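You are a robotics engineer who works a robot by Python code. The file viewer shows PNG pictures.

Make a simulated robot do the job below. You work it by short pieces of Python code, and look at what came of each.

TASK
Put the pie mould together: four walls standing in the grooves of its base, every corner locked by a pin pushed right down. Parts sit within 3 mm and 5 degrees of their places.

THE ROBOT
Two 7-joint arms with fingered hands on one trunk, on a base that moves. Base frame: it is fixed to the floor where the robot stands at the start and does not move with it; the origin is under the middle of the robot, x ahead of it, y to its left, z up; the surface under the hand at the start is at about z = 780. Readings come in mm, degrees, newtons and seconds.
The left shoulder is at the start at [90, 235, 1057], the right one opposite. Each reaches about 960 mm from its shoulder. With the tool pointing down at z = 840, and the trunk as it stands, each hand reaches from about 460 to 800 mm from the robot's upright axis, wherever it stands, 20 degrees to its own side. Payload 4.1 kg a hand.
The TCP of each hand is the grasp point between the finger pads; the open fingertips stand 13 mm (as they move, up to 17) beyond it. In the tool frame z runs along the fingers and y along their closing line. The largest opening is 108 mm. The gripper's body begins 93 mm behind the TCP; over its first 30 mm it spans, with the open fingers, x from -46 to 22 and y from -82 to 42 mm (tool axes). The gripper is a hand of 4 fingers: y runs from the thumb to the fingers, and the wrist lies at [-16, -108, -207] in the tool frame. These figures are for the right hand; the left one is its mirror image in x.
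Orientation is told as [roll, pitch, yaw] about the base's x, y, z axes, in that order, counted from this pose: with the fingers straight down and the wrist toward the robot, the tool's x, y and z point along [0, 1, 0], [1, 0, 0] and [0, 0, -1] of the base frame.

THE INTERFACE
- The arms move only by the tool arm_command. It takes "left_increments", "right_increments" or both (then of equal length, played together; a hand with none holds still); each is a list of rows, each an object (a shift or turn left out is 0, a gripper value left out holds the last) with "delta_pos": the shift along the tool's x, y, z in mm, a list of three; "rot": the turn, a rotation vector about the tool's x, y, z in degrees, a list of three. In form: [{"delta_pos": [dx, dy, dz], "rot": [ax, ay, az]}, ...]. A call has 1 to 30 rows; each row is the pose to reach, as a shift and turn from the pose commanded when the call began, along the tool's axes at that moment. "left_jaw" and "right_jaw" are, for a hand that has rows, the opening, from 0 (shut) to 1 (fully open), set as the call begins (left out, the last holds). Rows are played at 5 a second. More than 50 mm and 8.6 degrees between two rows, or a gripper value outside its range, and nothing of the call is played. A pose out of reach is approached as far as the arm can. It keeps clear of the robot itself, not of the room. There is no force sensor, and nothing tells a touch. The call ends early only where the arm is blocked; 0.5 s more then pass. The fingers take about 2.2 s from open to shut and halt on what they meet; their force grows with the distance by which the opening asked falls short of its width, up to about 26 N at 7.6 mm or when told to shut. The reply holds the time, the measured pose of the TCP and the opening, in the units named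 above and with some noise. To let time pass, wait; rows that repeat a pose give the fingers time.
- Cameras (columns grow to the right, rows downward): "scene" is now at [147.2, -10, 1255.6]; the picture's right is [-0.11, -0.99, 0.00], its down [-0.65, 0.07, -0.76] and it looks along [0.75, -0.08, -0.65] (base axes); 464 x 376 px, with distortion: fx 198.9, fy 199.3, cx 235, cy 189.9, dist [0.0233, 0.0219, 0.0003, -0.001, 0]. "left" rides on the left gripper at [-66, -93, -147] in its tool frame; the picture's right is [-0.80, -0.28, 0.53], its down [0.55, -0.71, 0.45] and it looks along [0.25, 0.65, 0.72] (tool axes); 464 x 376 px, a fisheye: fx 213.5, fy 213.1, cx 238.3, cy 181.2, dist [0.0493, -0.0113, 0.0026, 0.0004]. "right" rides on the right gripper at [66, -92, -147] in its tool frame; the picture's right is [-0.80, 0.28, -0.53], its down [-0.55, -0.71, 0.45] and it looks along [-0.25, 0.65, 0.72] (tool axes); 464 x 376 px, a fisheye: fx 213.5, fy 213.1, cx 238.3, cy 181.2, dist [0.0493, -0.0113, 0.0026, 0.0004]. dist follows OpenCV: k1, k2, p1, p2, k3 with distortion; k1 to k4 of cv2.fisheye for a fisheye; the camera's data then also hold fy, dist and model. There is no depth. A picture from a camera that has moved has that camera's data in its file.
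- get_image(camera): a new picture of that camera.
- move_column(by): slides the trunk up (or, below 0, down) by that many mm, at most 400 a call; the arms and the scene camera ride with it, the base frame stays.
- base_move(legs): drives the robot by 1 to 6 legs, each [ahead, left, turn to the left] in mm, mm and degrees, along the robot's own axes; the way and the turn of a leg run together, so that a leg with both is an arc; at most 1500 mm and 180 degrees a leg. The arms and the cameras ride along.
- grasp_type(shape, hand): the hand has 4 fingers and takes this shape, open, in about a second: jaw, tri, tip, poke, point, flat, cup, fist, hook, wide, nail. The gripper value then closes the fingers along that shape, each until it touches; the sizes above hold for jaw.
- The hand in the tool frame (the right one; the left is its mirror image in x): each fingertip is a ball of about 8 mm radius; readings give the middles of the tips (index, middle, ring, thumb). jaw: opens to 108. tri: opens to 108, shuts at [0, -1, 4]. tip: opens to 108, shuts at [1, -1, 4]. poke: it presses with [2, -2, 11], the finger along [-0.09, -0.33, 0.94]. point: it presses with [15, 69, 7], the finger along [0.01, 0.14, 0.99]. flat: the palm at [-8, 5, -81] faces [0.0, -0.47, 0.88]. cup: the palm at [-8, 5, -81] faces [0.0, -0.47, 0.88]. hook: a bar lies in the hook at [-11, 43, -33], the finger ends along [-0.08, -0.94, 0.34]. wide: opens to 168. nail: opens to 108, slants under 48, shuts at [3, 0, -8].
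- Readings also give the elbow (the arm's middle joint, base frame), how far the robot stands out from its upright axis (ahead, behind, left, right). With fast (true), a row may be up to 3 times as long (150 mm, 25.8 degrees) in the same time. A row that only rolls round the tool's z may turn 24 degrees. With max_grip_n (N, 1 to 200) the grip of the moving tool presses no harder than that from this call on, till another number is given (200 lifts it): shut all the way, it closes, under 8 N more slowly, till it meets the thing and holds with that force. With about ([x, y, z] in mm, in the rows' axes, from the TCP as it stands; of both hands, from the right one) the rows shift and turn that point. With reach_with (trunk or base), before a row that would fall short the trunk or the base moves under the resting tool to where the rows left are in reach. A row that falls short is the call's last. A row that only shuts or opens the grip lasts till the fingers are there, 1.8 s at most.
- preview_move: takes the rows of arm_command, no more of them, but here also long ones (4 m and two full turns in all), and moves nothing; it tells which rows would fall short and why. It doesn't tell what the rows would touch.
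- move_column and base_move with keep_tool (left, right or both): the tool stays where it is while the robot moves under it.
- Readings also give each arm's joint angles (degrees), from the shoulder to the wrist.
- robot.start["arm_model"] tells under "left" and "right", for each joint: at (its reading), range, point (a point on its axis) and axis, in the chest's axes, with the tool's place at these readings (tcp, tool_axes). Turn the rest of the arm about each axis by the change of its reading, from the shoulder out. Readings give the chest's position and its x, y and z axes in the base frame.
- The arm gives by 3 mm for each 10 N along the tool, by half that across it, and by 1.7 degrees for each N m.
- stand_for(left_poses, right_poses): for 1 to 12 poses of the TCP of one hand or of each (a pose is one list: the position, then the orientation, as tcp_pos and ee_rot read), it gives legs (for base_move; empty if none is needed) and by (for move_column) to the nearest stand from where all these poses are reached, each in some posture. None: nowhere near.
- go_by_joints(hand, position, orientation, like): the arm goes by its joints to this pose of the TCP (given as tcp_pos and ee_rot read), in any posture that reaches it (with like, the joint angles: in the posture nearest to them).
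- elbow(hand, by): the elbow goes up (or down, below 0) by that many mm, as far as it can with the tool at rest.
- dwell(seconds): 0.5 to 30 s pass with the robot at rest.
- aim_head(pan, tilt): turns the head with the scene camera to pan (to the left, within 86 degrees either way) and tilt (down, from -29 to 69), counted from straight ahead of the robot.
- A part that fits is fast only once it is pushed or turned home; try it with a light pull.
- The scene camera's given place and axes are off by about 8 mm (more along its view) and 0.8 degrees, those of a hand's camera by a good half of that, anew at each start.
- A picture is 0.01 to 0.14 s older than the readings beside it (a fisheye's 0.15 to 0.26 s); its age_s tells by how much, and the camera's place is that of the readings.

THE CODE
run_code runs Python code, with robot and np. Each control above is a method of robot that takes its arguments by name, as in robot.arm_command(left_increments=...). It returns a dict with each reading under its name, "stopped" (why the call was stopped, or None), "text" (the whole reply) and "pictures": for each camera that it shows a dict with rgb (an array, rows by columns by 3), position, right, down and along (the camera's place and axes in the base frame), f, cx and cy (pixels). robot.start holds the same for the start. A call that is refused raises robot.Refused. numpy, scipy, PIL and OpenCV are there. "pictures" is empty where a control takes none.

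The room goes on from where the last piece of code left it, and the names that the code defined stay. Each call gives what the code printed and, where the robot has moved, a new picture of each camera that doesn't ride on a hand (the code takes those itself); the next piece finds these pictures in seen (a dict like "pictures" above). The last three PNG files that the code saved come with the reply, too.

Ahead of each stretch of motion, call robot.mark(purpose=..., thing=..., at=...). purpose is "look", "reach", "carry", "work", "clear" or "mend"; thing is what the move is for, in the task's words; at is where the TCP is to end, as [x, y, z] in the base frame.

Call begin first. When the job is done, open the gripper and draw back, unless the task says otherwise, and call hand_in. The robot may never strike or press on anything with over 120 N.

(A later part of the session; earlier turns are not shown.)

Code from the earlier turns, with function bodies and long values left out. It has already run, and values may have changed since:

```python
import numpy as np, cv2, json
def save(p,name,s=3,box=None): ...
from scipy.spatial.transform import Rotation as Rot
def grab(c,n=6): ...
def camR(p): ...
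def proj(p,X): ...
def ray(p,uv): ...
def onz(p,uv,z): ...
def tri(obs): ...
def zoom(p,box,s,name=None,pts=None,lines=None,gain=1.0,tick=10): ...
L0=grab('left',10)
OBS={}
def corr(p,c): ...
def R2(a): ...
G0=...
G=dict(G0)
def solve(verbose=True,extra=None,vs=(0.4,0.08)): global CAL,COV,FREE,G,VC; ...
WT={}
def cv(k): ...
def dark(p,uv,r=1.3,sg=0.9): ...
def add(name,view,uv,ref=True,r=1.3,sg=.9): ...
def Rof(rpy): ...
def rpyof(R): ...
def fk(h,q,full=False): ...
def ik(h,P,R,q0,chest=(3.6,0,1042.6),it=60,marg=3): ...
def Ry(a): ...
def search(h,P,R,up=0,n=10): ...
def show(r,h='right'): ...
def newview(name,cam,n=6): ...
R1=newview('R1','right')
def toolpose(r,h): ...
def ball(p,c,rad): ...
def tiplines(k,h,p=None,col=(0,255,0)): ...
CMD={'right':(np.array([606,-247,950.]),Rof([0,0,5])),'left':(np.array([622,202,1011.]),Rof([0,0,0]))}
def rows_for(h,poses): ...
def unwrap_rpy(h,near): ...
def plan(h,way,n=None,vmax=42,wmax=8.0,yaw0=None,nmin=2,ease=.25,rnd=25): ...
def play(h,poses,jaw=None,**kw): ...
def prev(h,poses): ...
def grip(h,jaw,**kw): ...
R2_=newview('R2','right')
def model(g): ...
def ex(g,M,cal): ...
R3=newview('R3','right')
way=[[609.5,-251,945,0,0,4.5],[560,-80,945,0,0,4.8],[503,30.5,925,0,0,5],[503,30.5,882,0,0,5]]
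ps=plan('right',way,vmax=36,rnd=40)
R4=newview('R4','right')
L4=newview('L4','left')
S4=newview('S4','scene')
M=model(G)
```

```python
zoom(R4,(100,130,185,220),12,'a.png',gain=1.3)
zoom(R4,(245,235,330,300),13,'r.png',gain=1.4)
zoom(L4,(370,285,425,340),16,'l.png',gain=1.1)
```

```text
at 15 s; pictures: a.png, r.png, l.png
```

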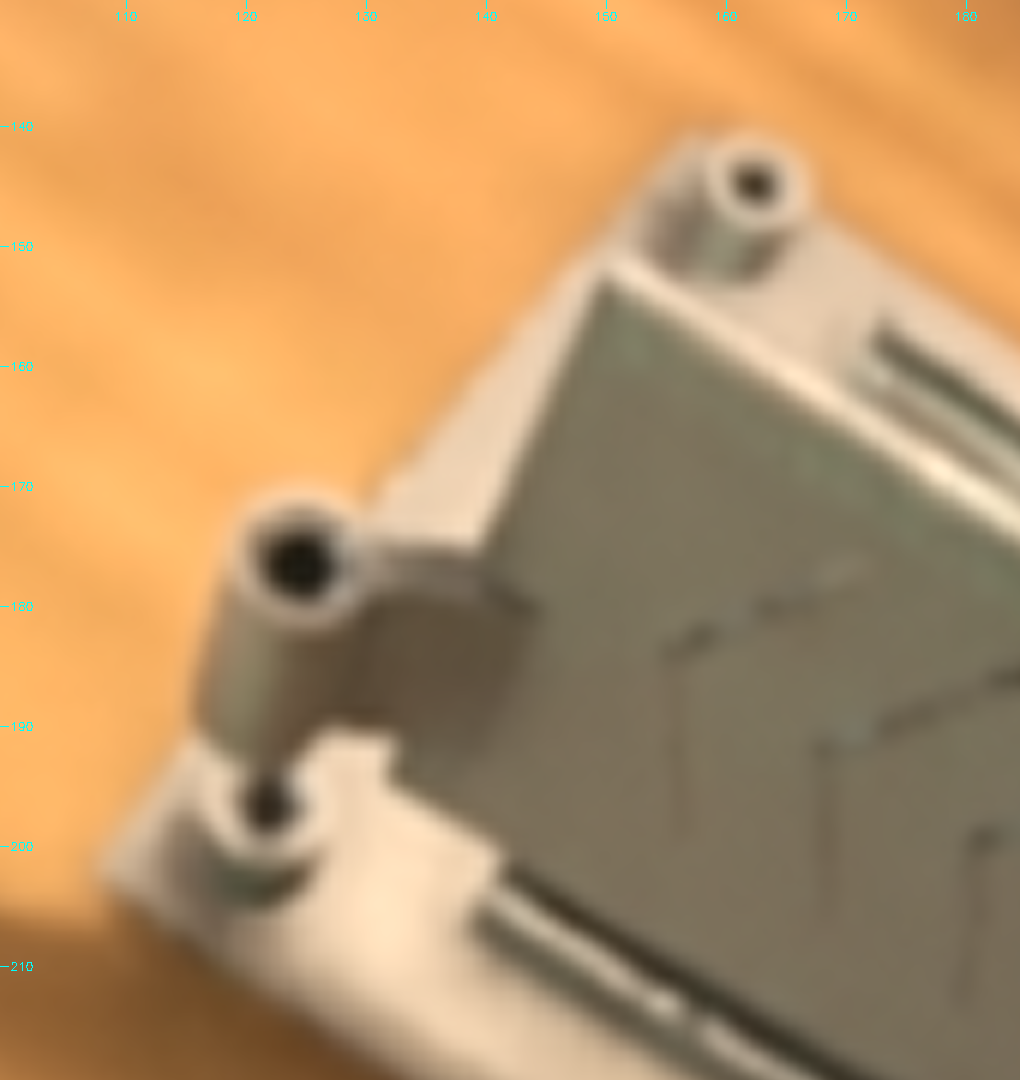

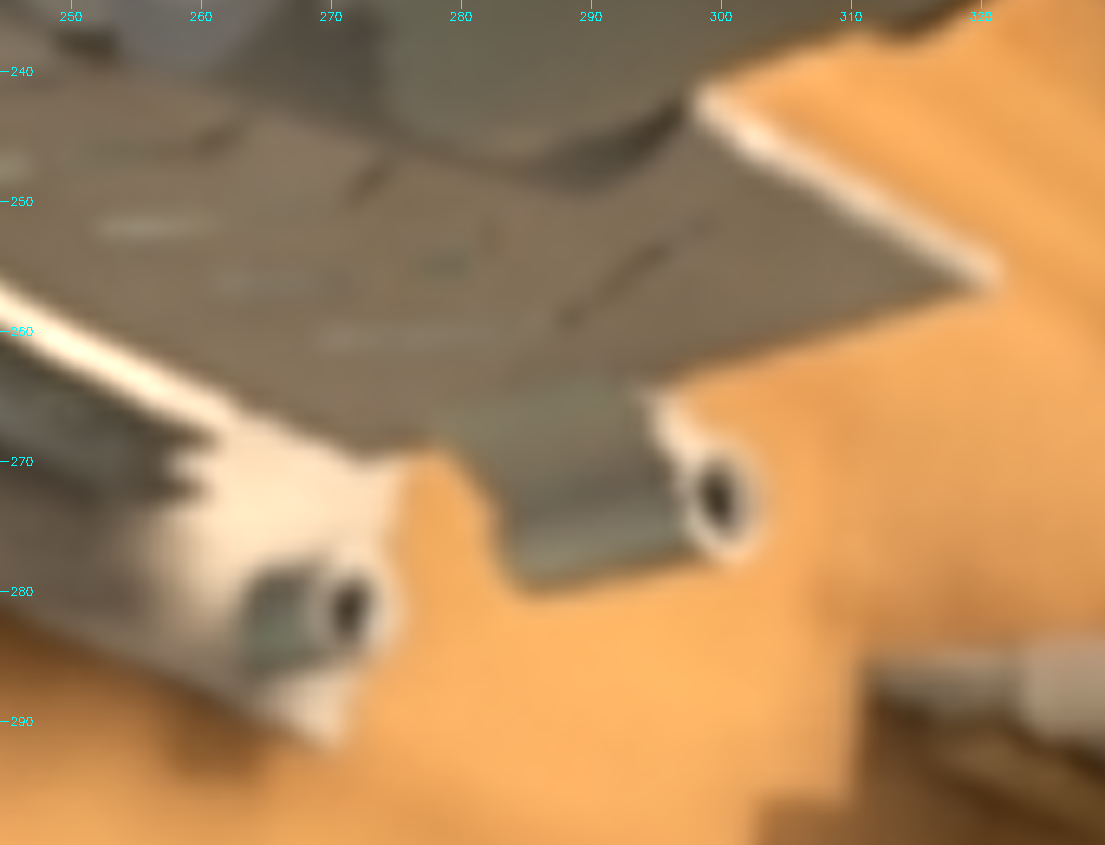

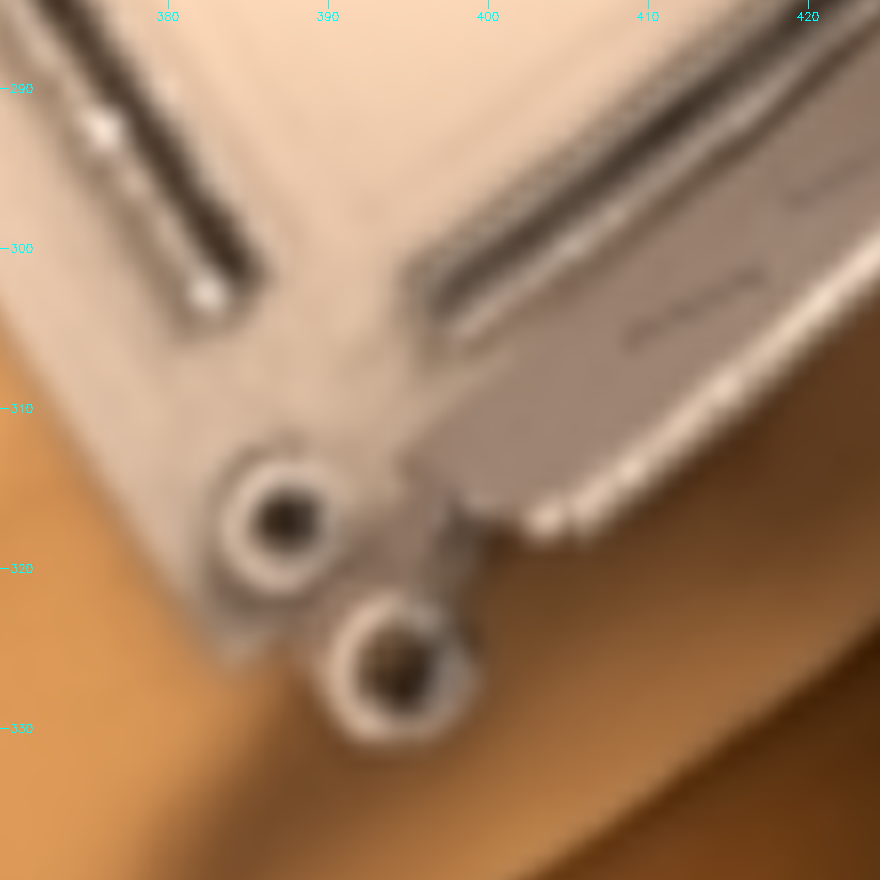

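```python
INST={}
G['H']=G0['H']=70.;TH=2.5
_model0=model
def wallpts(g,lg):
    L=g['ll'] if lg else g['ls'];K=g['sa'] if lg else g['sb'];zk=(g['zkl'] if lg else g['zks'])-g['ztop']+g['H'];o={}
    for s,sy in(('L',1),('R',-1)):
        o['k'+s]=[-g['e'],sy*K,zk];o['t'+s]=[0,sy*L,g['H']];o['bo'+s]=[-TH/2,sy*L,0];o['bi'+s]=[TH/2,sy*L,0]
    return {k:np.array(v,float) for k,v in o.items()}
def instpose(g,n): return np.array([g[n+'_x'],g[n+'_y'],g[n+'_z']]),Rot.from_euler('xyz',[g[n+'_r'],g[n+'_p'],g[n+'_w']],degrees=True).as_matrix()
def model(g):
    M=_model0(g)
    for n,lg in INST.items():
        P_,R_=instpose(g,n)
        for k,v in wallpts(g,lg).items(): M[n+'.'+k]=P_+R_@v
    return M
def newinst(n,lg,x,y,z,w):
    INST[n]=lg
    for k,v in zip('xyzrpw',(x,y,z,0,0,w)): G[n+'_'+k]=G0[n+'_'+k]=float(v)
    for k in('kL','kR'):WT[n+'.'+k]=.3
def inbase(X): return np.r_[R2(-G['byaw'])@(np.array(X[:2])-[G['bx'],G['by']]),X[2]-G['zp']]
def autobase(k,names=('sFL','sFR','sNL','sNR'),r=2.5,sg=1.0):
    M=model(G)
    for n in names: add(n,k,proj(cv(k),M[n])[0],r=r,sg=sg)
newinst('W1',True,503,30,825,5)
for n,uv in {'W1.kL':(124.4,176),'W1.kR':(299.8,272.6),'W1.tL':(150.2,151.7),'W1.tR':(321.5,255.6),'W1.boL':(131.6,194.8),'W1.boR':(272,270.2),'sFL':(162.4,144.7),'sNL':(121.8,196.6),'sNR':(271.4,281.4),'pNL':(107.3,202.5),'pNR':(270,292.3),'pFL':(157,140.6),'h4':(216.5,125.8),'h3':(189.3,106.5)}.items(): add(n,'R4',uv,0)
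for n,uv in {'W1.kL':(394.4,326.4),'W1.biL':(393.8,313.1)}.items(): add(n,'L4',uv,0)
autobase('L4',('sFL','sFR','sNL'))
for n in('h1','h2','h3','h4'): add(n,'L4',OBS[n]['L0'],0)
add('W1.kL','S4',(161.2,229.2),r=.9,sg=.7);add('W1.tL','S4',(163,214.8),0);add('W1.boL','S4',(168.6,236),0);add('sNL','S4',(165.6,240.6),r=.9,sg=.7)
solve(extra=ex,vs=(.7,.1))
M=model(G)
for k in('kL','kR','boL','boR','tL','tR'): print(k,inbase(M['W1.'+k]))
```

```text
cost 45.26151924077583
bx 537.7(2.8), by 32.5(1.8), byaw 5.2(0.2), sa 104.2(0.3), sb 44.7(0.2), zs 811.8(3.1), zp 799.5(3.1), pa 115.6(0.4), pb 55.5(0.3), hx 645.1(2.9), hy 177.5(2.0), hyaw 4.9(0.2), hd 50.1(0.3), zh 828.8(3.1), e 7.5(0.3), ztop 872.5(3.1), zkl 835.1(3.1), zks 866.3(3.1), Ax 682.2(3.2), Ay -243.1(2.0), Ayaw 5.6(0.3), Bx 611.8(3.0), By -249.4(2.0), Byaw 5.0(0.2), Cx 532.9(3.6), Cy -197.1(1.9), Cyaw 5.1(0.2), Dx 543.9(3.6), Dy -315.7(2.1), Dyaw 5.1(0.2), ll 93.6(0.4), ls 33.9(0.3), Alean -2.9(1.0), Blean -2.8(0.7), Clean 0.2(1.7), Dlean -0.3(1.8), H 74.7(1.1), W1_x 499.0(2.8), W1_y 29.9(1.8), W1_z 826.5(3.2), W1_r 2.0(0.3), W1_p 1.9(0.6), W1_w 8.2(0.2)
scene [ 2.12 -7.75  1.71 -0.05  0.31 -0.56] [2.32 2.91 3.45 0.25 0.19 0.15]
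left [-0.08  0.41  9.93 -0.12 -0.03  0.15] [1.89 1.91 3.53 0.21 0.22 0.16]
right [-0.4   1.58 -5.08  0.03 -0.1  -0.  ] [1.87 1.92 3.38 0.14 0.13 0.13]
p1 [637.6 250.8 888.4]; p2 [643.9 201.9 890.6]; p3 [644.1 153.2 891.7]; p4 [650.8  99.2 891.3]; 
L0 [-0.07  0.22  0.09 -0.06 -0.03 -0.01] {}
L4 [ 0.06 -0.18  0.1   0.04  0.03  0.02] {}
R0 [ 0.47  0.37 -0.32 -0.05  0.03  0.03] {'pNL': [-1.0, -0.3]}
R1 [-0.98  0.09  1.36 -0.01 -0.    0.03] {}
R2 [ 0.57 -0.09 -1.18 -0.   -0.01 -0.  ] {'h4': [-0.5, 1.0]}
R4 [-0.2  -0.23  0.1   0.07 -0.03 -0.05] {}
S0 [ 0.07 -0.03 -0.   -0.03  0.01 -0.02] {'CtL': [0.7, 0.2]}
S4 [-0.01 -0.14  0.02  0.02  0.    0.  ] {}
kL [-50.35 103.17  68.17]
kR [ -39.59 -104.75   60.9 ]
boL [-44.89  94.22  30.32]
boR [-35.22 -92.68  23.79]
tL [-41.02  91.82 104.93]
tR [-31.35 -95.09  98.4 ]
at 15 s; pictures: none, as the robot has not moved
```

```python
def frombase(x,y,z): return np.r_[np.array([G['bx'],G['by']])+R2(G['byaw'])@[x,y],G['zp']+z]
def seg(p,a,b,n=12): return proj(p,np.linspace(a,b,n))
def rails(k,gap=4.5,w=2.2,h=7,hl=83,hs=23):
    p=cv(k);L=[]
    for sgn in(1,-1):
        for lg in(1,0):
            c=sgn*((G['sb'] if lg else G['sa'])-G['e']);hh=hl if lg else hs
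            F=(lambda a,b,z:frombase(a,b,z)) if lg else (lambda a,b,z:frombase(b,a,z))
            for s in(1,-1):
                a0,a1=c+s*gap/2,c+s*(gap/2+w)
                for e in(hh,-hh):
                    L.append((proj(p,[F(a0,e,0),F(a0,e,h),F(a1,e,h),F(a1,e,0),F(a0,e,0)]),(0,255,0)))
    return L
zoom(R2_,(0,120,100,225),11,'a.png',gain=1.1,lines=rails('R2'))
zoom(L0,(345,250,410,325),14,'l.png',gain=1.0,lines=rails('L0'))
zoom(R1,(20,160,90,235),14,'r.png',gain=1.1,lines=rails('R1'))
```

```text
at 15 s; pictures: a.png, l.png, r.png
```

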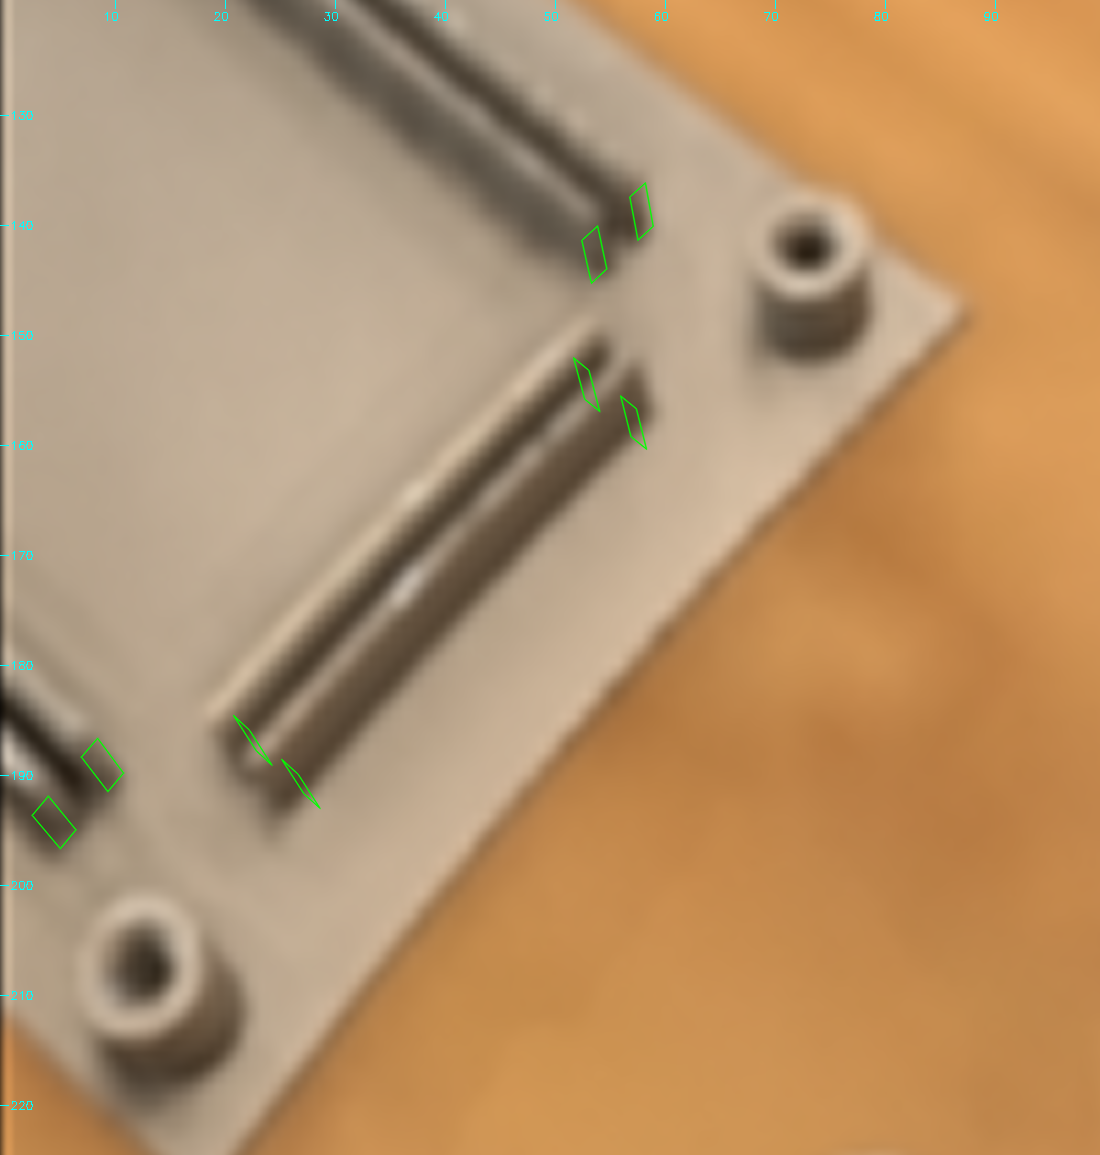

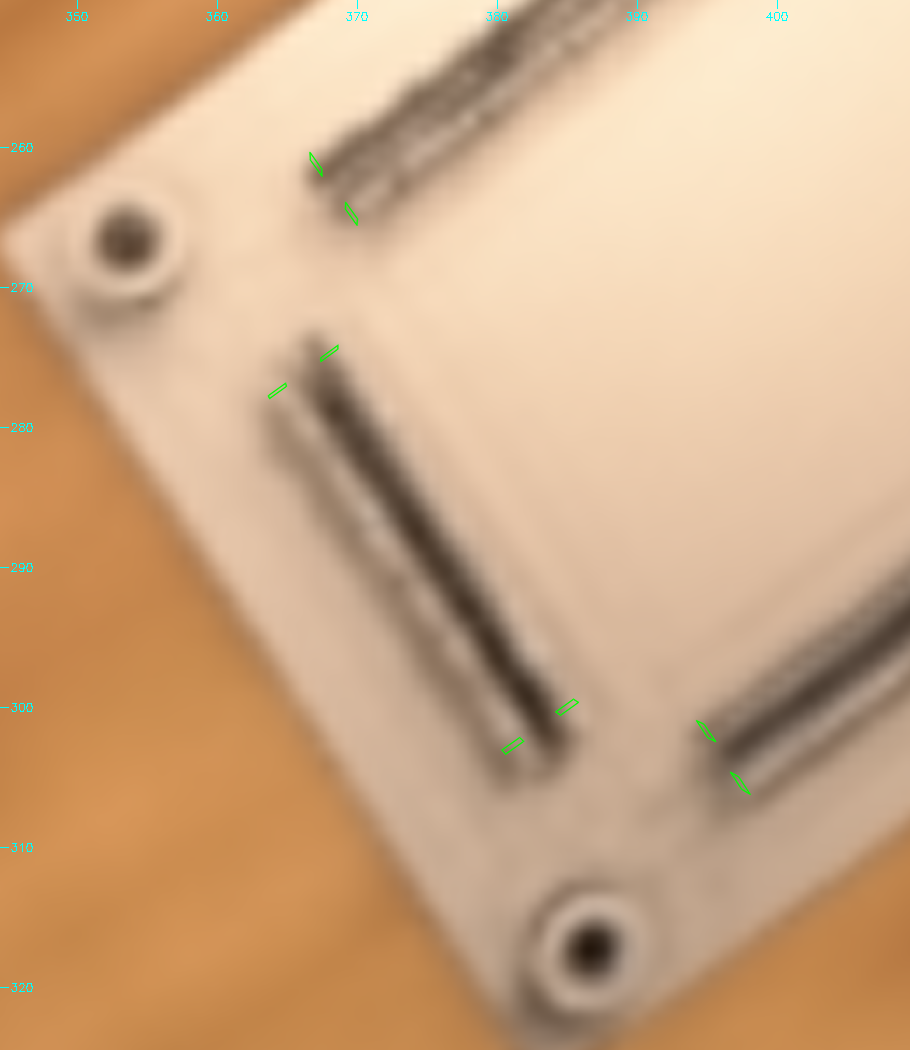

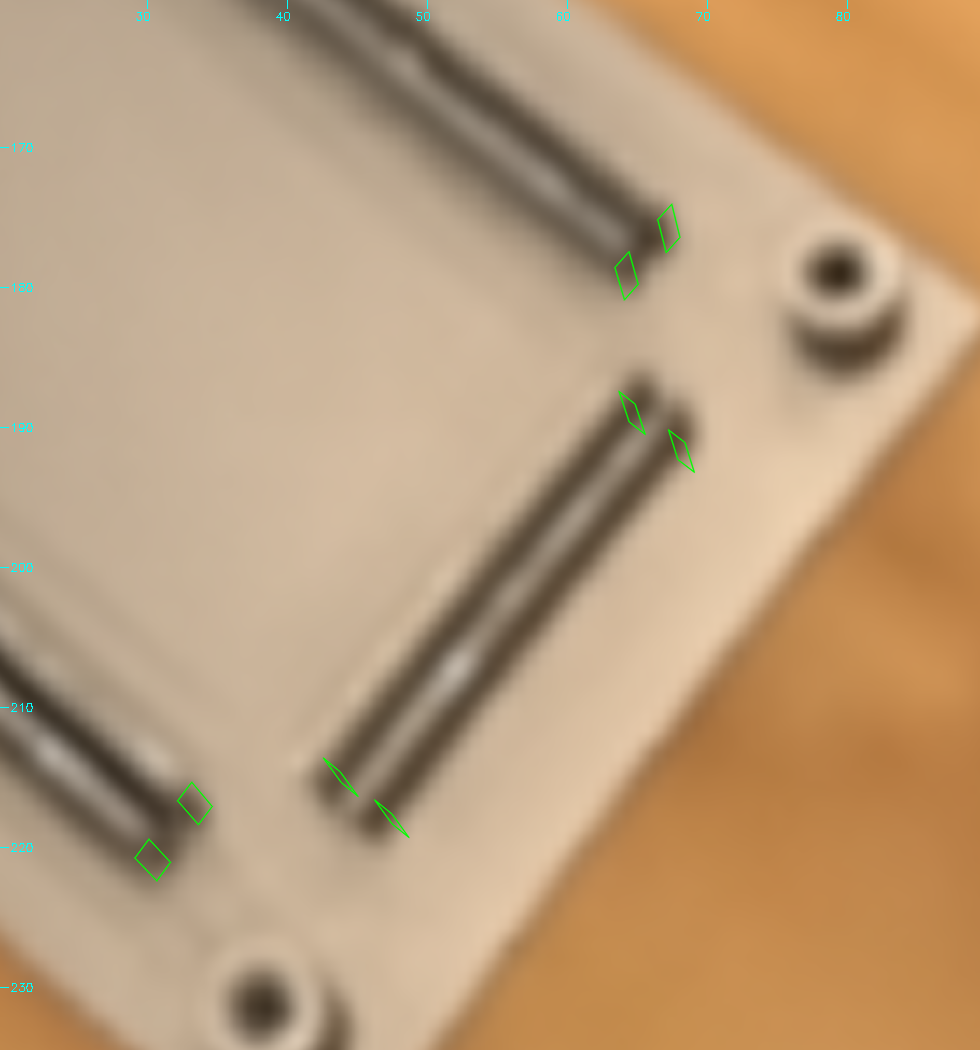

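```python
def Rz(a): return Rot.from_euler('z',a,degrees=True).as_matrix()
def tool_for(h,n,Pd,Rd):
    Pw,Rw=instpose(G,n);P0,R0_=CMD[h];D=Rd@Rw.T
    return Pd+D@(P0-Pw),D@R0_
def aspose(T,near):
    e=rpyof(T[1]);e[2]+=360*np.round((near-e[2])/360);return np.r_[T[0],e]
T=tool_for('right','W1',frombase(-(G['sb']-G['e']),0,11.5),Rz(G['byaw']));w=aspose(T,5);print(w)
r=play('right',plan('right',[w],n=4))
R5=newview('R5','right');L5=newview('L5','left');S5=newview('S5','scene')
newinst('W2',True,*frombase(-(G['sb']-G['e']),0,11.5),G['byaw']);M=model(G)
def mp(k,pre): return proj(cv(k),[v for n,v in model(G).items() if n.startswith(pre+'.') or n in('sFL','sFR','sNL','sNR')])
zoom(R5,(100,130,185,220),12,'a.png',gain=1.3,pts=mp('R5','W2'))
zoom(R5,(245,235,330,300),13,'r.png',gain=1.4,pts=mp('R5','W2'))
zoom(L5,(370,250,464,340),12,'l.png',gain=1.1,pts=mp('L5','W2'))
```

```text
[502.68  31.36 866.56  -1.89  -2.01   2.04]
t 15.8 stopped None | right [502.2, 31.9, 867.3] [-2.1, -2.1, 2.2] w 0.0 tips [[8.5, 5.7, 5.3], [-7.6, 7.5, 4.1], [-27.7, -5.1, -70.8], [0.4, -5.4, 3.1]] q [92.0, 35.3, -84.0, 135.7, 53.9, -98.1, 116.9] elb [464.5, -312.4, 1105.4] chest [4.7, 1.0, 1042.7]
   err [-0.5  0.5  0.7] [-0.21 -0.09  0.16]
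at 16 s; pictures: scene, a.png, r.png, l.png
```

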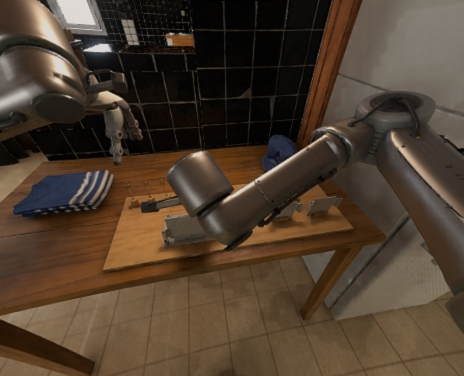

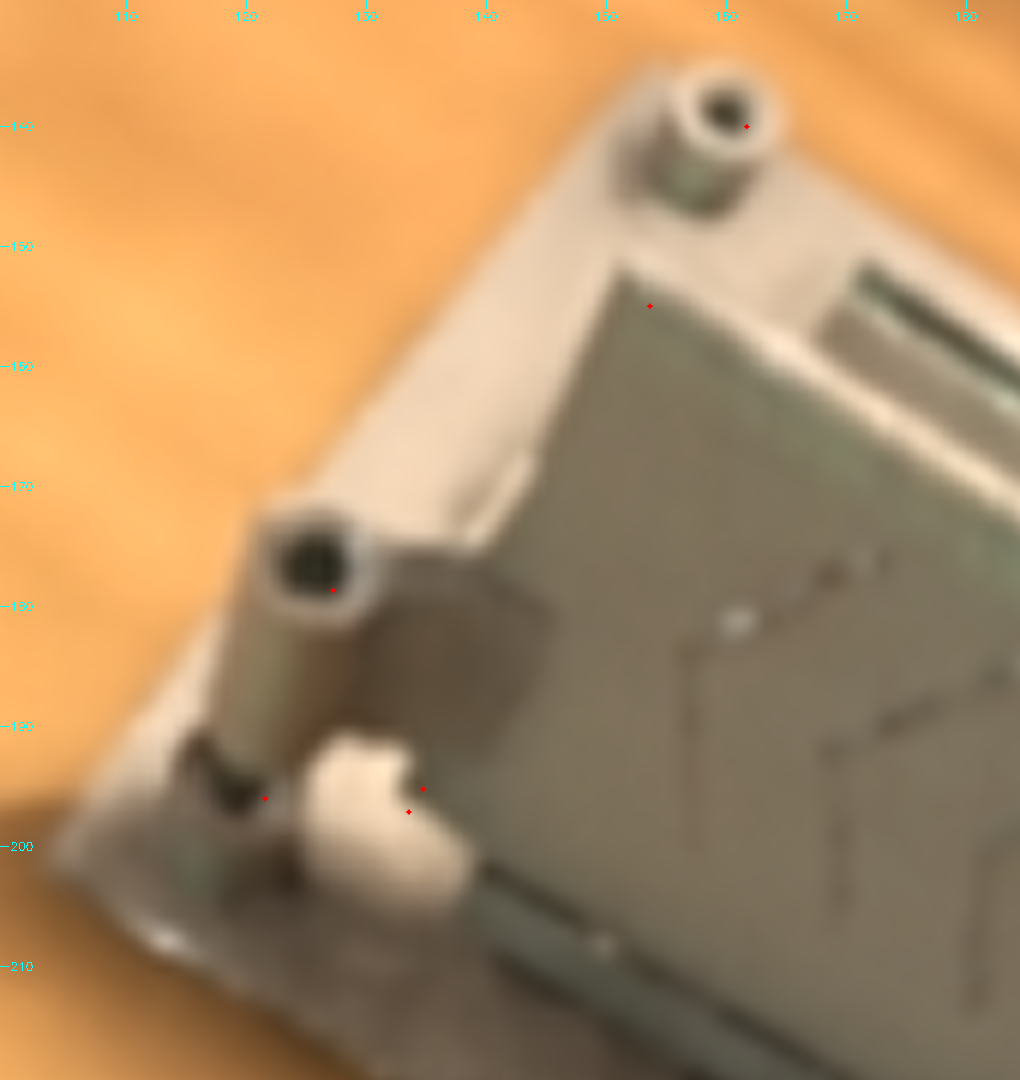

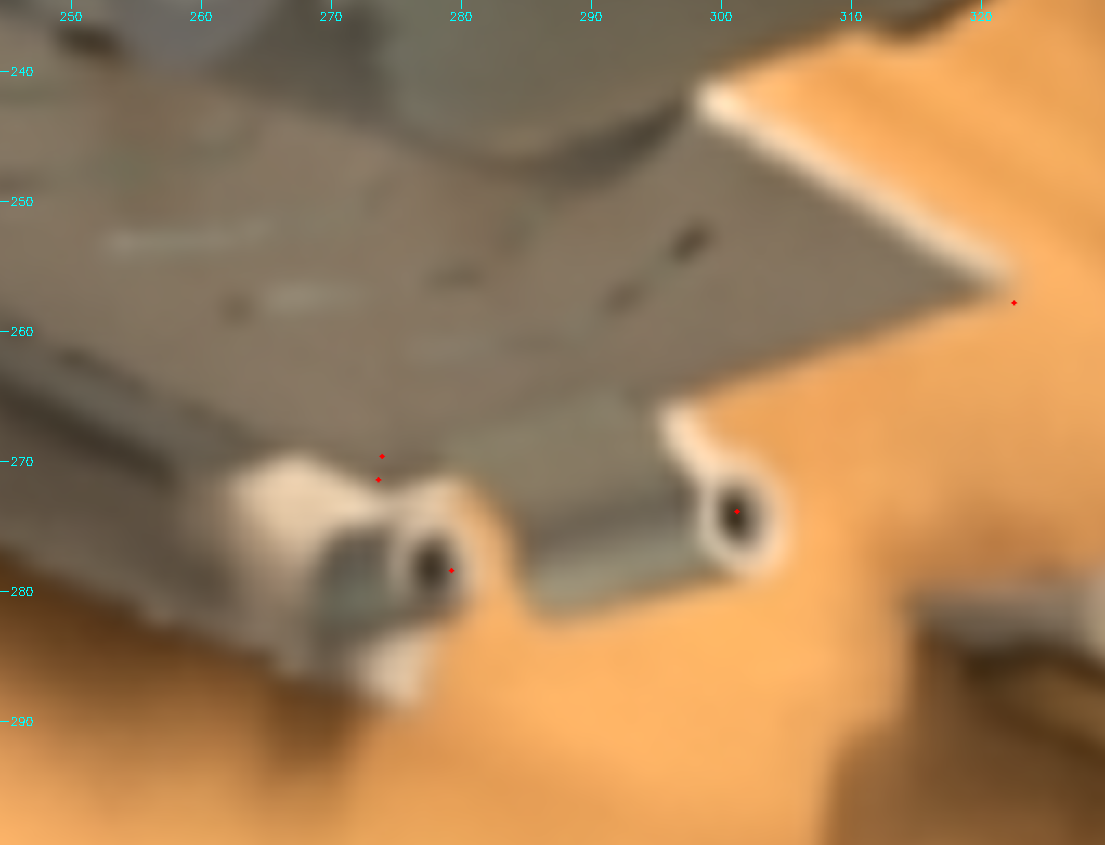

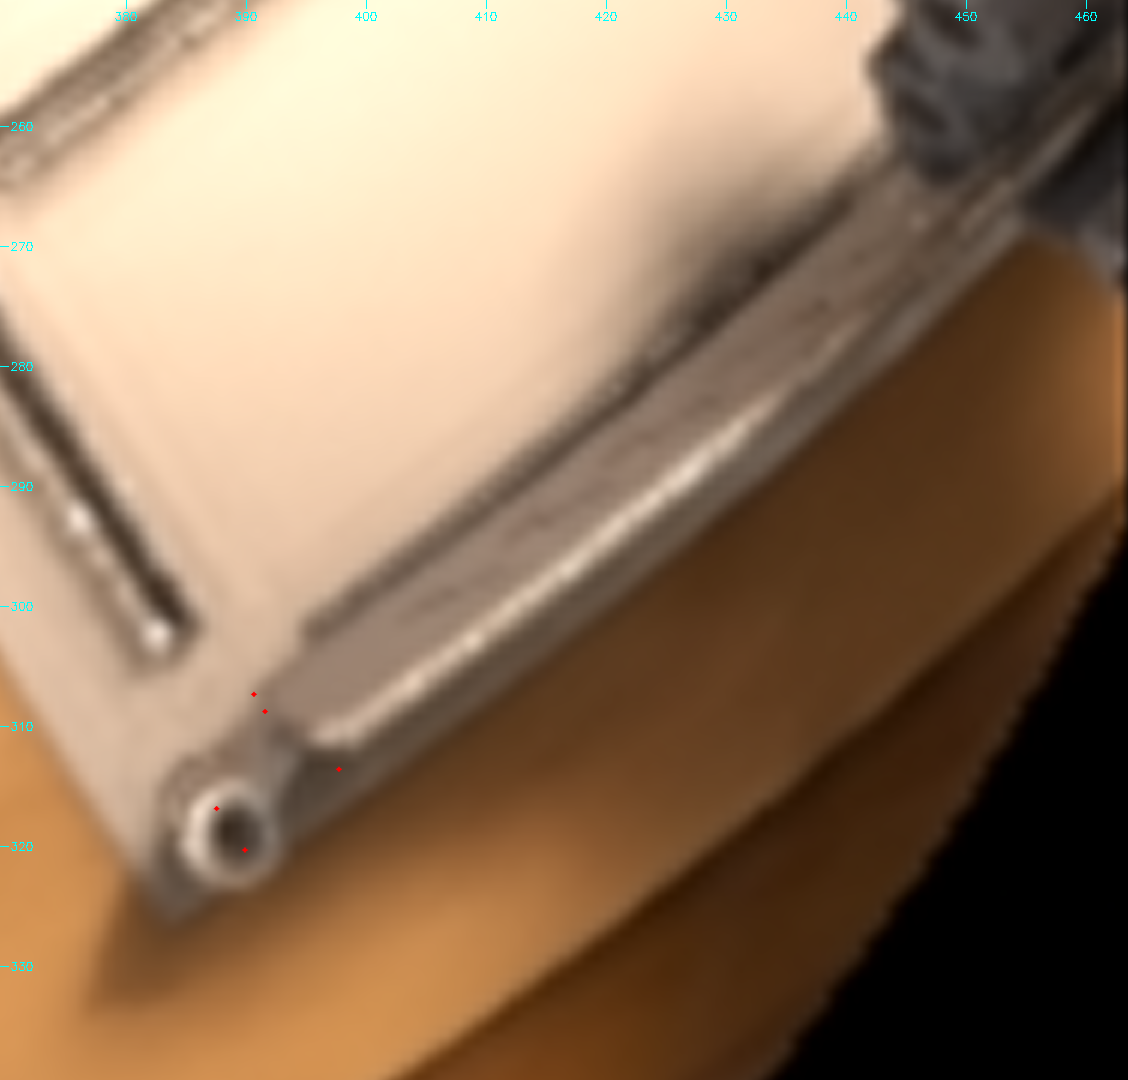

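```python
for n,uv in {'W2.kL':(125.7,176.3),'W2.kR':(301.4,274.2),'W2.tL':(151.6,150.7),'W2.tR':(322.2,255.8),'W2.boL':(132.9,195.2),'W2.boR':(274,272.6),'sFL':(159.8,138.8),'sNR':(277.7,278.1),'pNL':(103.5,201),'pNR':(276.3,289.2),'pFL':(153.6,134.2)}.items(): add(n,'R5',uv,0)
for n,uv in {'W2.kL':(388.8,319.1),'W2.biL':(390.8,307.7),'W2.tL':(398,311.3)}.items(): add(n,'L5',uv,0)
autobase('L5',('sFL','sFR'))
for n in('h1','h2','h3','h4'): add(n,'L5',OBS[n]['L0'],0)
zoom(R5,(150,60,260,140),8,'a.png',gain=1.2)
zoom(S5,(150,195,215,255),14,'s.png',gain=1.4,pts=mp('S5','W2'))
def rep(n):
    M=model(G);print(n,'rpw',[round(G[n+'_'+k],1) for k in'rpw'],'byaw',round(G['byaw'],1),'centre',inbase(instpose(G,n)[0]))
    for k in('kL','kR'): print('  ',k,inbase(M[n+'.'+k]))
    for s in'LR': print('   bottom',s,inbase((M[n+'.bo'+s]+M[n+'.bi'+s])/2))
solve(extra=ex,vs=(.7,.12));rep('W2')
```

```text
cost 59.26917781526896
bx 538.9(2.6), by 33.0(1.8), byaw 5.2(0.1), sa 104.6(0.3), sb 44.9(0.2), zs 809.4(2.8), zp 797.3(2.8), pa 116.1(0.4), pb 55.6(0.3), hx 646.8(2.7), hy 178.5(1.9), hyaw 4.8(0.2), hd 50.2(0.2), zh 826.4(2.8), e 7.5(0.2), ztop 870.2(2.8), zkl 832.6(2.8), zks 864.0(2.8), Ax 684.0(3.0), Ay -243.8(2.0), Ayaw 5.5(0.3), Bx 613.3(2.8), By -250.1(2.0), Byaw 4.9(0.2), Cx 534.1(3.4), Cy -197.6(1.9), Cyaw 5.0(0.2), Dx 545.2(3.5), Dy -316.6(2.0), Dyaw 5.1(0.2), ll 93.9(0.3), ls 34.1(0.3), Alean -3.0(1.0), Blean -2.9(0.7), Clean 0.2(1.7), Dlean -0.4(1.8), H 74.1(0.9), W1_x 500.0(2.6), W1_y 30.2(1.8), W1_z 825.0(2.9), W1_r 2.0(0.3), W1_p 2.2(0.6), W1_w 8.2(0.2), W2_x 500.9(2.7), W2_y 28.7(1.8), W2_z 810.0(2.9), W2_r -1.0(0.3), W2_p 2.0(0.6), W2_w 4.2(0.2)
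scene [ 1.99 -7.35  2.04 -0.08  0.31 -0.53] [2.32 2.9  3.34 0.25 0.19 0.16]
left [-0.48  0.55 11.98 -0.07  0.02  0.17] [1.88 1.88 3.32 0.2  0.21 0.16]
right [-0.31  1.87 -3.14 -0.   -0.15  0.  ] [1.86 1.93 3.12 0.14 0.13 0.12]
p1 [639.3 252.  886.3]; p2 [645.6 203.  888.4]; p3 [645.9 154.1 889.4]; p4 [652.5  99.9 889.1]; 
L0 [-0.13  0.21  0.03 -0.09 -0.05 -0.01] {}
L4 [-0.01 -0.13  0.01  0.02  0.01  0.02] {}
L5 [ 0.1  -0.03  0.16  0.06  0.04  0.02] {'W2.tL': [-2.1, 0.4], 'W2.biL': [0.1, -0.8]}
R0 [ 0.51  0.22 -0.66 -0.04  0.02  0.05] {'pNL': [-1.0, -0.5]}
R1 [-0.94 -0.02  1.39 -0.01  0.    0.04] {}
R2 [ 0.39 -0.08 -0.96 -0.01 -0.01  0.01] {'h4': [-0.5, 1.0]}
R4 [-0.83 -0.61 -0.24  0.1  -0.09 -0.04] {'W1.boR': [0.6, 0.0]}
R5 [ 0.68  0.63  0.59 -0.04  0.05 -0.05] {'W2.tR': [0.3, 0.6], 'W2.boL': [-0.5, 0.7]}
S0 [ 0.06 -0.06  0.   -0.03  0.01 -0.03] {'CtL': [0.7, 0.2]}
S4 [-0.   -0.11  0.02  0.03  0.01  0.  ] {}
W2 rpw [np.float64(-1.0), np.float64(2.0), np.float64(4.2)] byaw 5.2 centre [-38.23  -0.87  12.78]
   kL [-42.82 104.41  47.55]
   kR [ -46.14 -104.66   51.26]
   bottom L [-36.74  92.98  11.11]
   bottom R [-39.72 -94.72  14.44]
at 16 s; pictures: a.png, s.png
```

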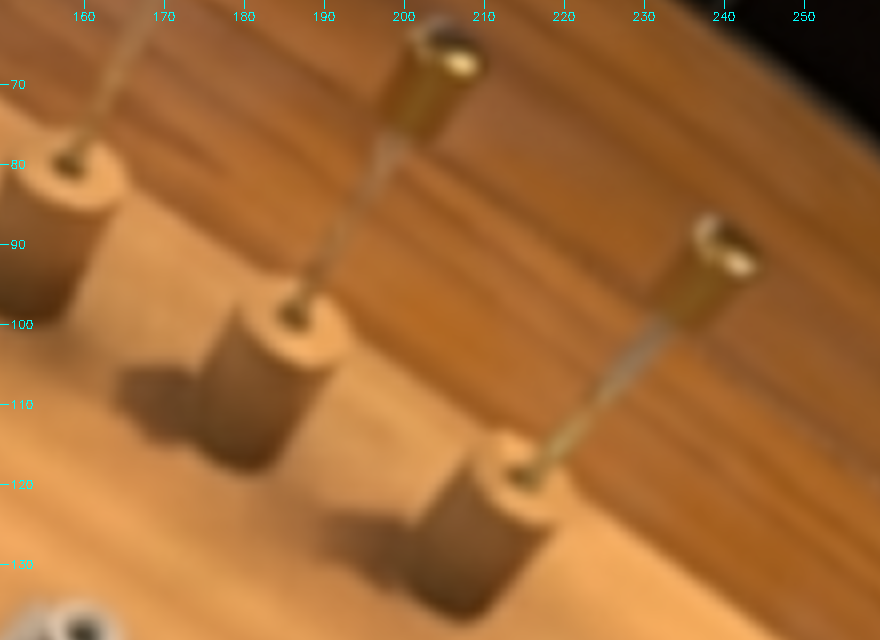

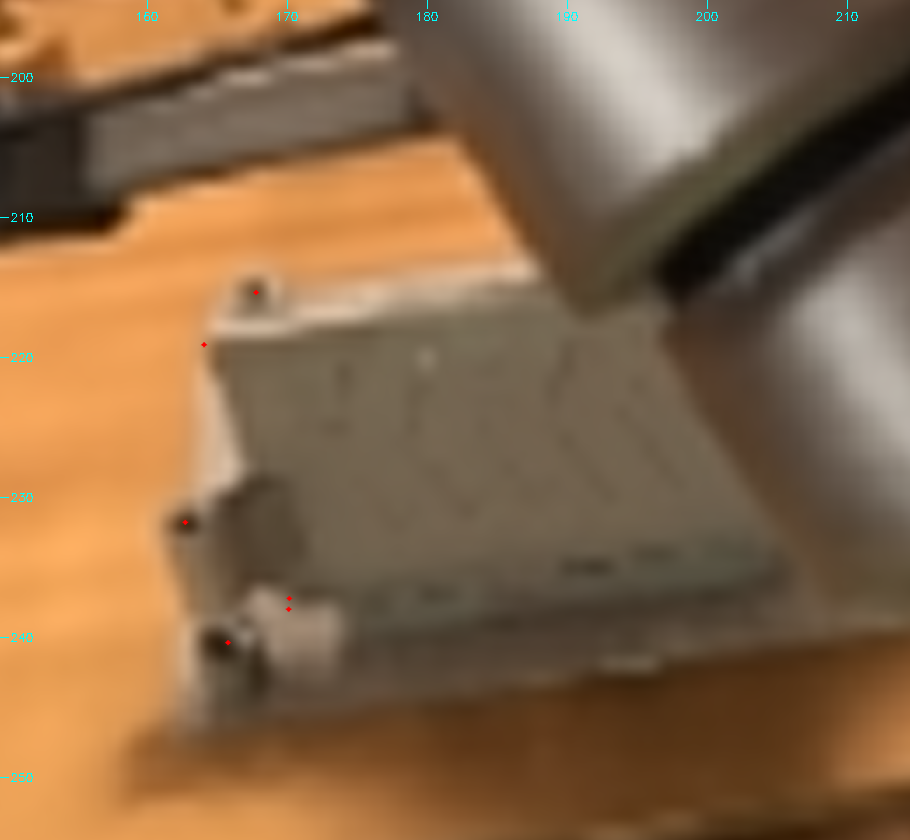

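```python
def Rw_(r,p,w): return Rot.from_euler('xyz',[r,p,w],degrees=True).as_matrix()
c=-(G['sb']-G['e'])
w1=aspose(tool_for('right','W2',frombase(c,0,10),Rw_(0,1,G['byaw'])),5)
w2=aspose(tool_for('right','W2',frombase(c,0,-0.5),Rw_(0,1,G['byaw'])),5)
print(w1,w2)
ps=[(w[:3],Rof(w[3:])) for w in(w1,w1*.8+w2*.2,w1*.5+w2*.5,w1*.2+w2*.8,w2)]
r=play('right',ps)
R6=newview('R6','right');L6=newview('L6','left');S6=newview('S6','scene')
newinst('W3',True,*frombase(c,0,0),G['byaw'])
zoom(R6,(95,120,185,220),11,'a.png',gain=1.3,pts=mp('R6','W3'))
zoom(R6,(245,235,330,300),13,'r.png',gain=1.4,pts=mp('R6','W3'))
zoom(L6,(370,250,464,340),12,'l.png',gain=1.1,pts=mp('L6','W3'))
```

```text
[502.59  31.26 863.84  -0.84  -2.95   2.91] [502.59  31.26 853.34  -0.84  -2.95   2.91]
t 17.3 stopped None | right [502.7, 32.1, 856.0] [-1.0, -3.1, 3.1] w 0.0 tips [[8.5, 5.7, 5.3], [-9.1, 7.2, 4.3], [-27.7, -5.1, -70.8], [0.4, -5.4, 3.1]] q [90.2, 35.6, -85.5, 136.3, 49.7, -97.1, 117.0] elb [463.0, -318.9, 1095.1] chest [4.1, 0.4, 1042.1]
   err [0.1 0.8 2.7] [-0.16 -0.16  0.18]
at 17 s; pictures: scene, a.png, r.png, l.png
```

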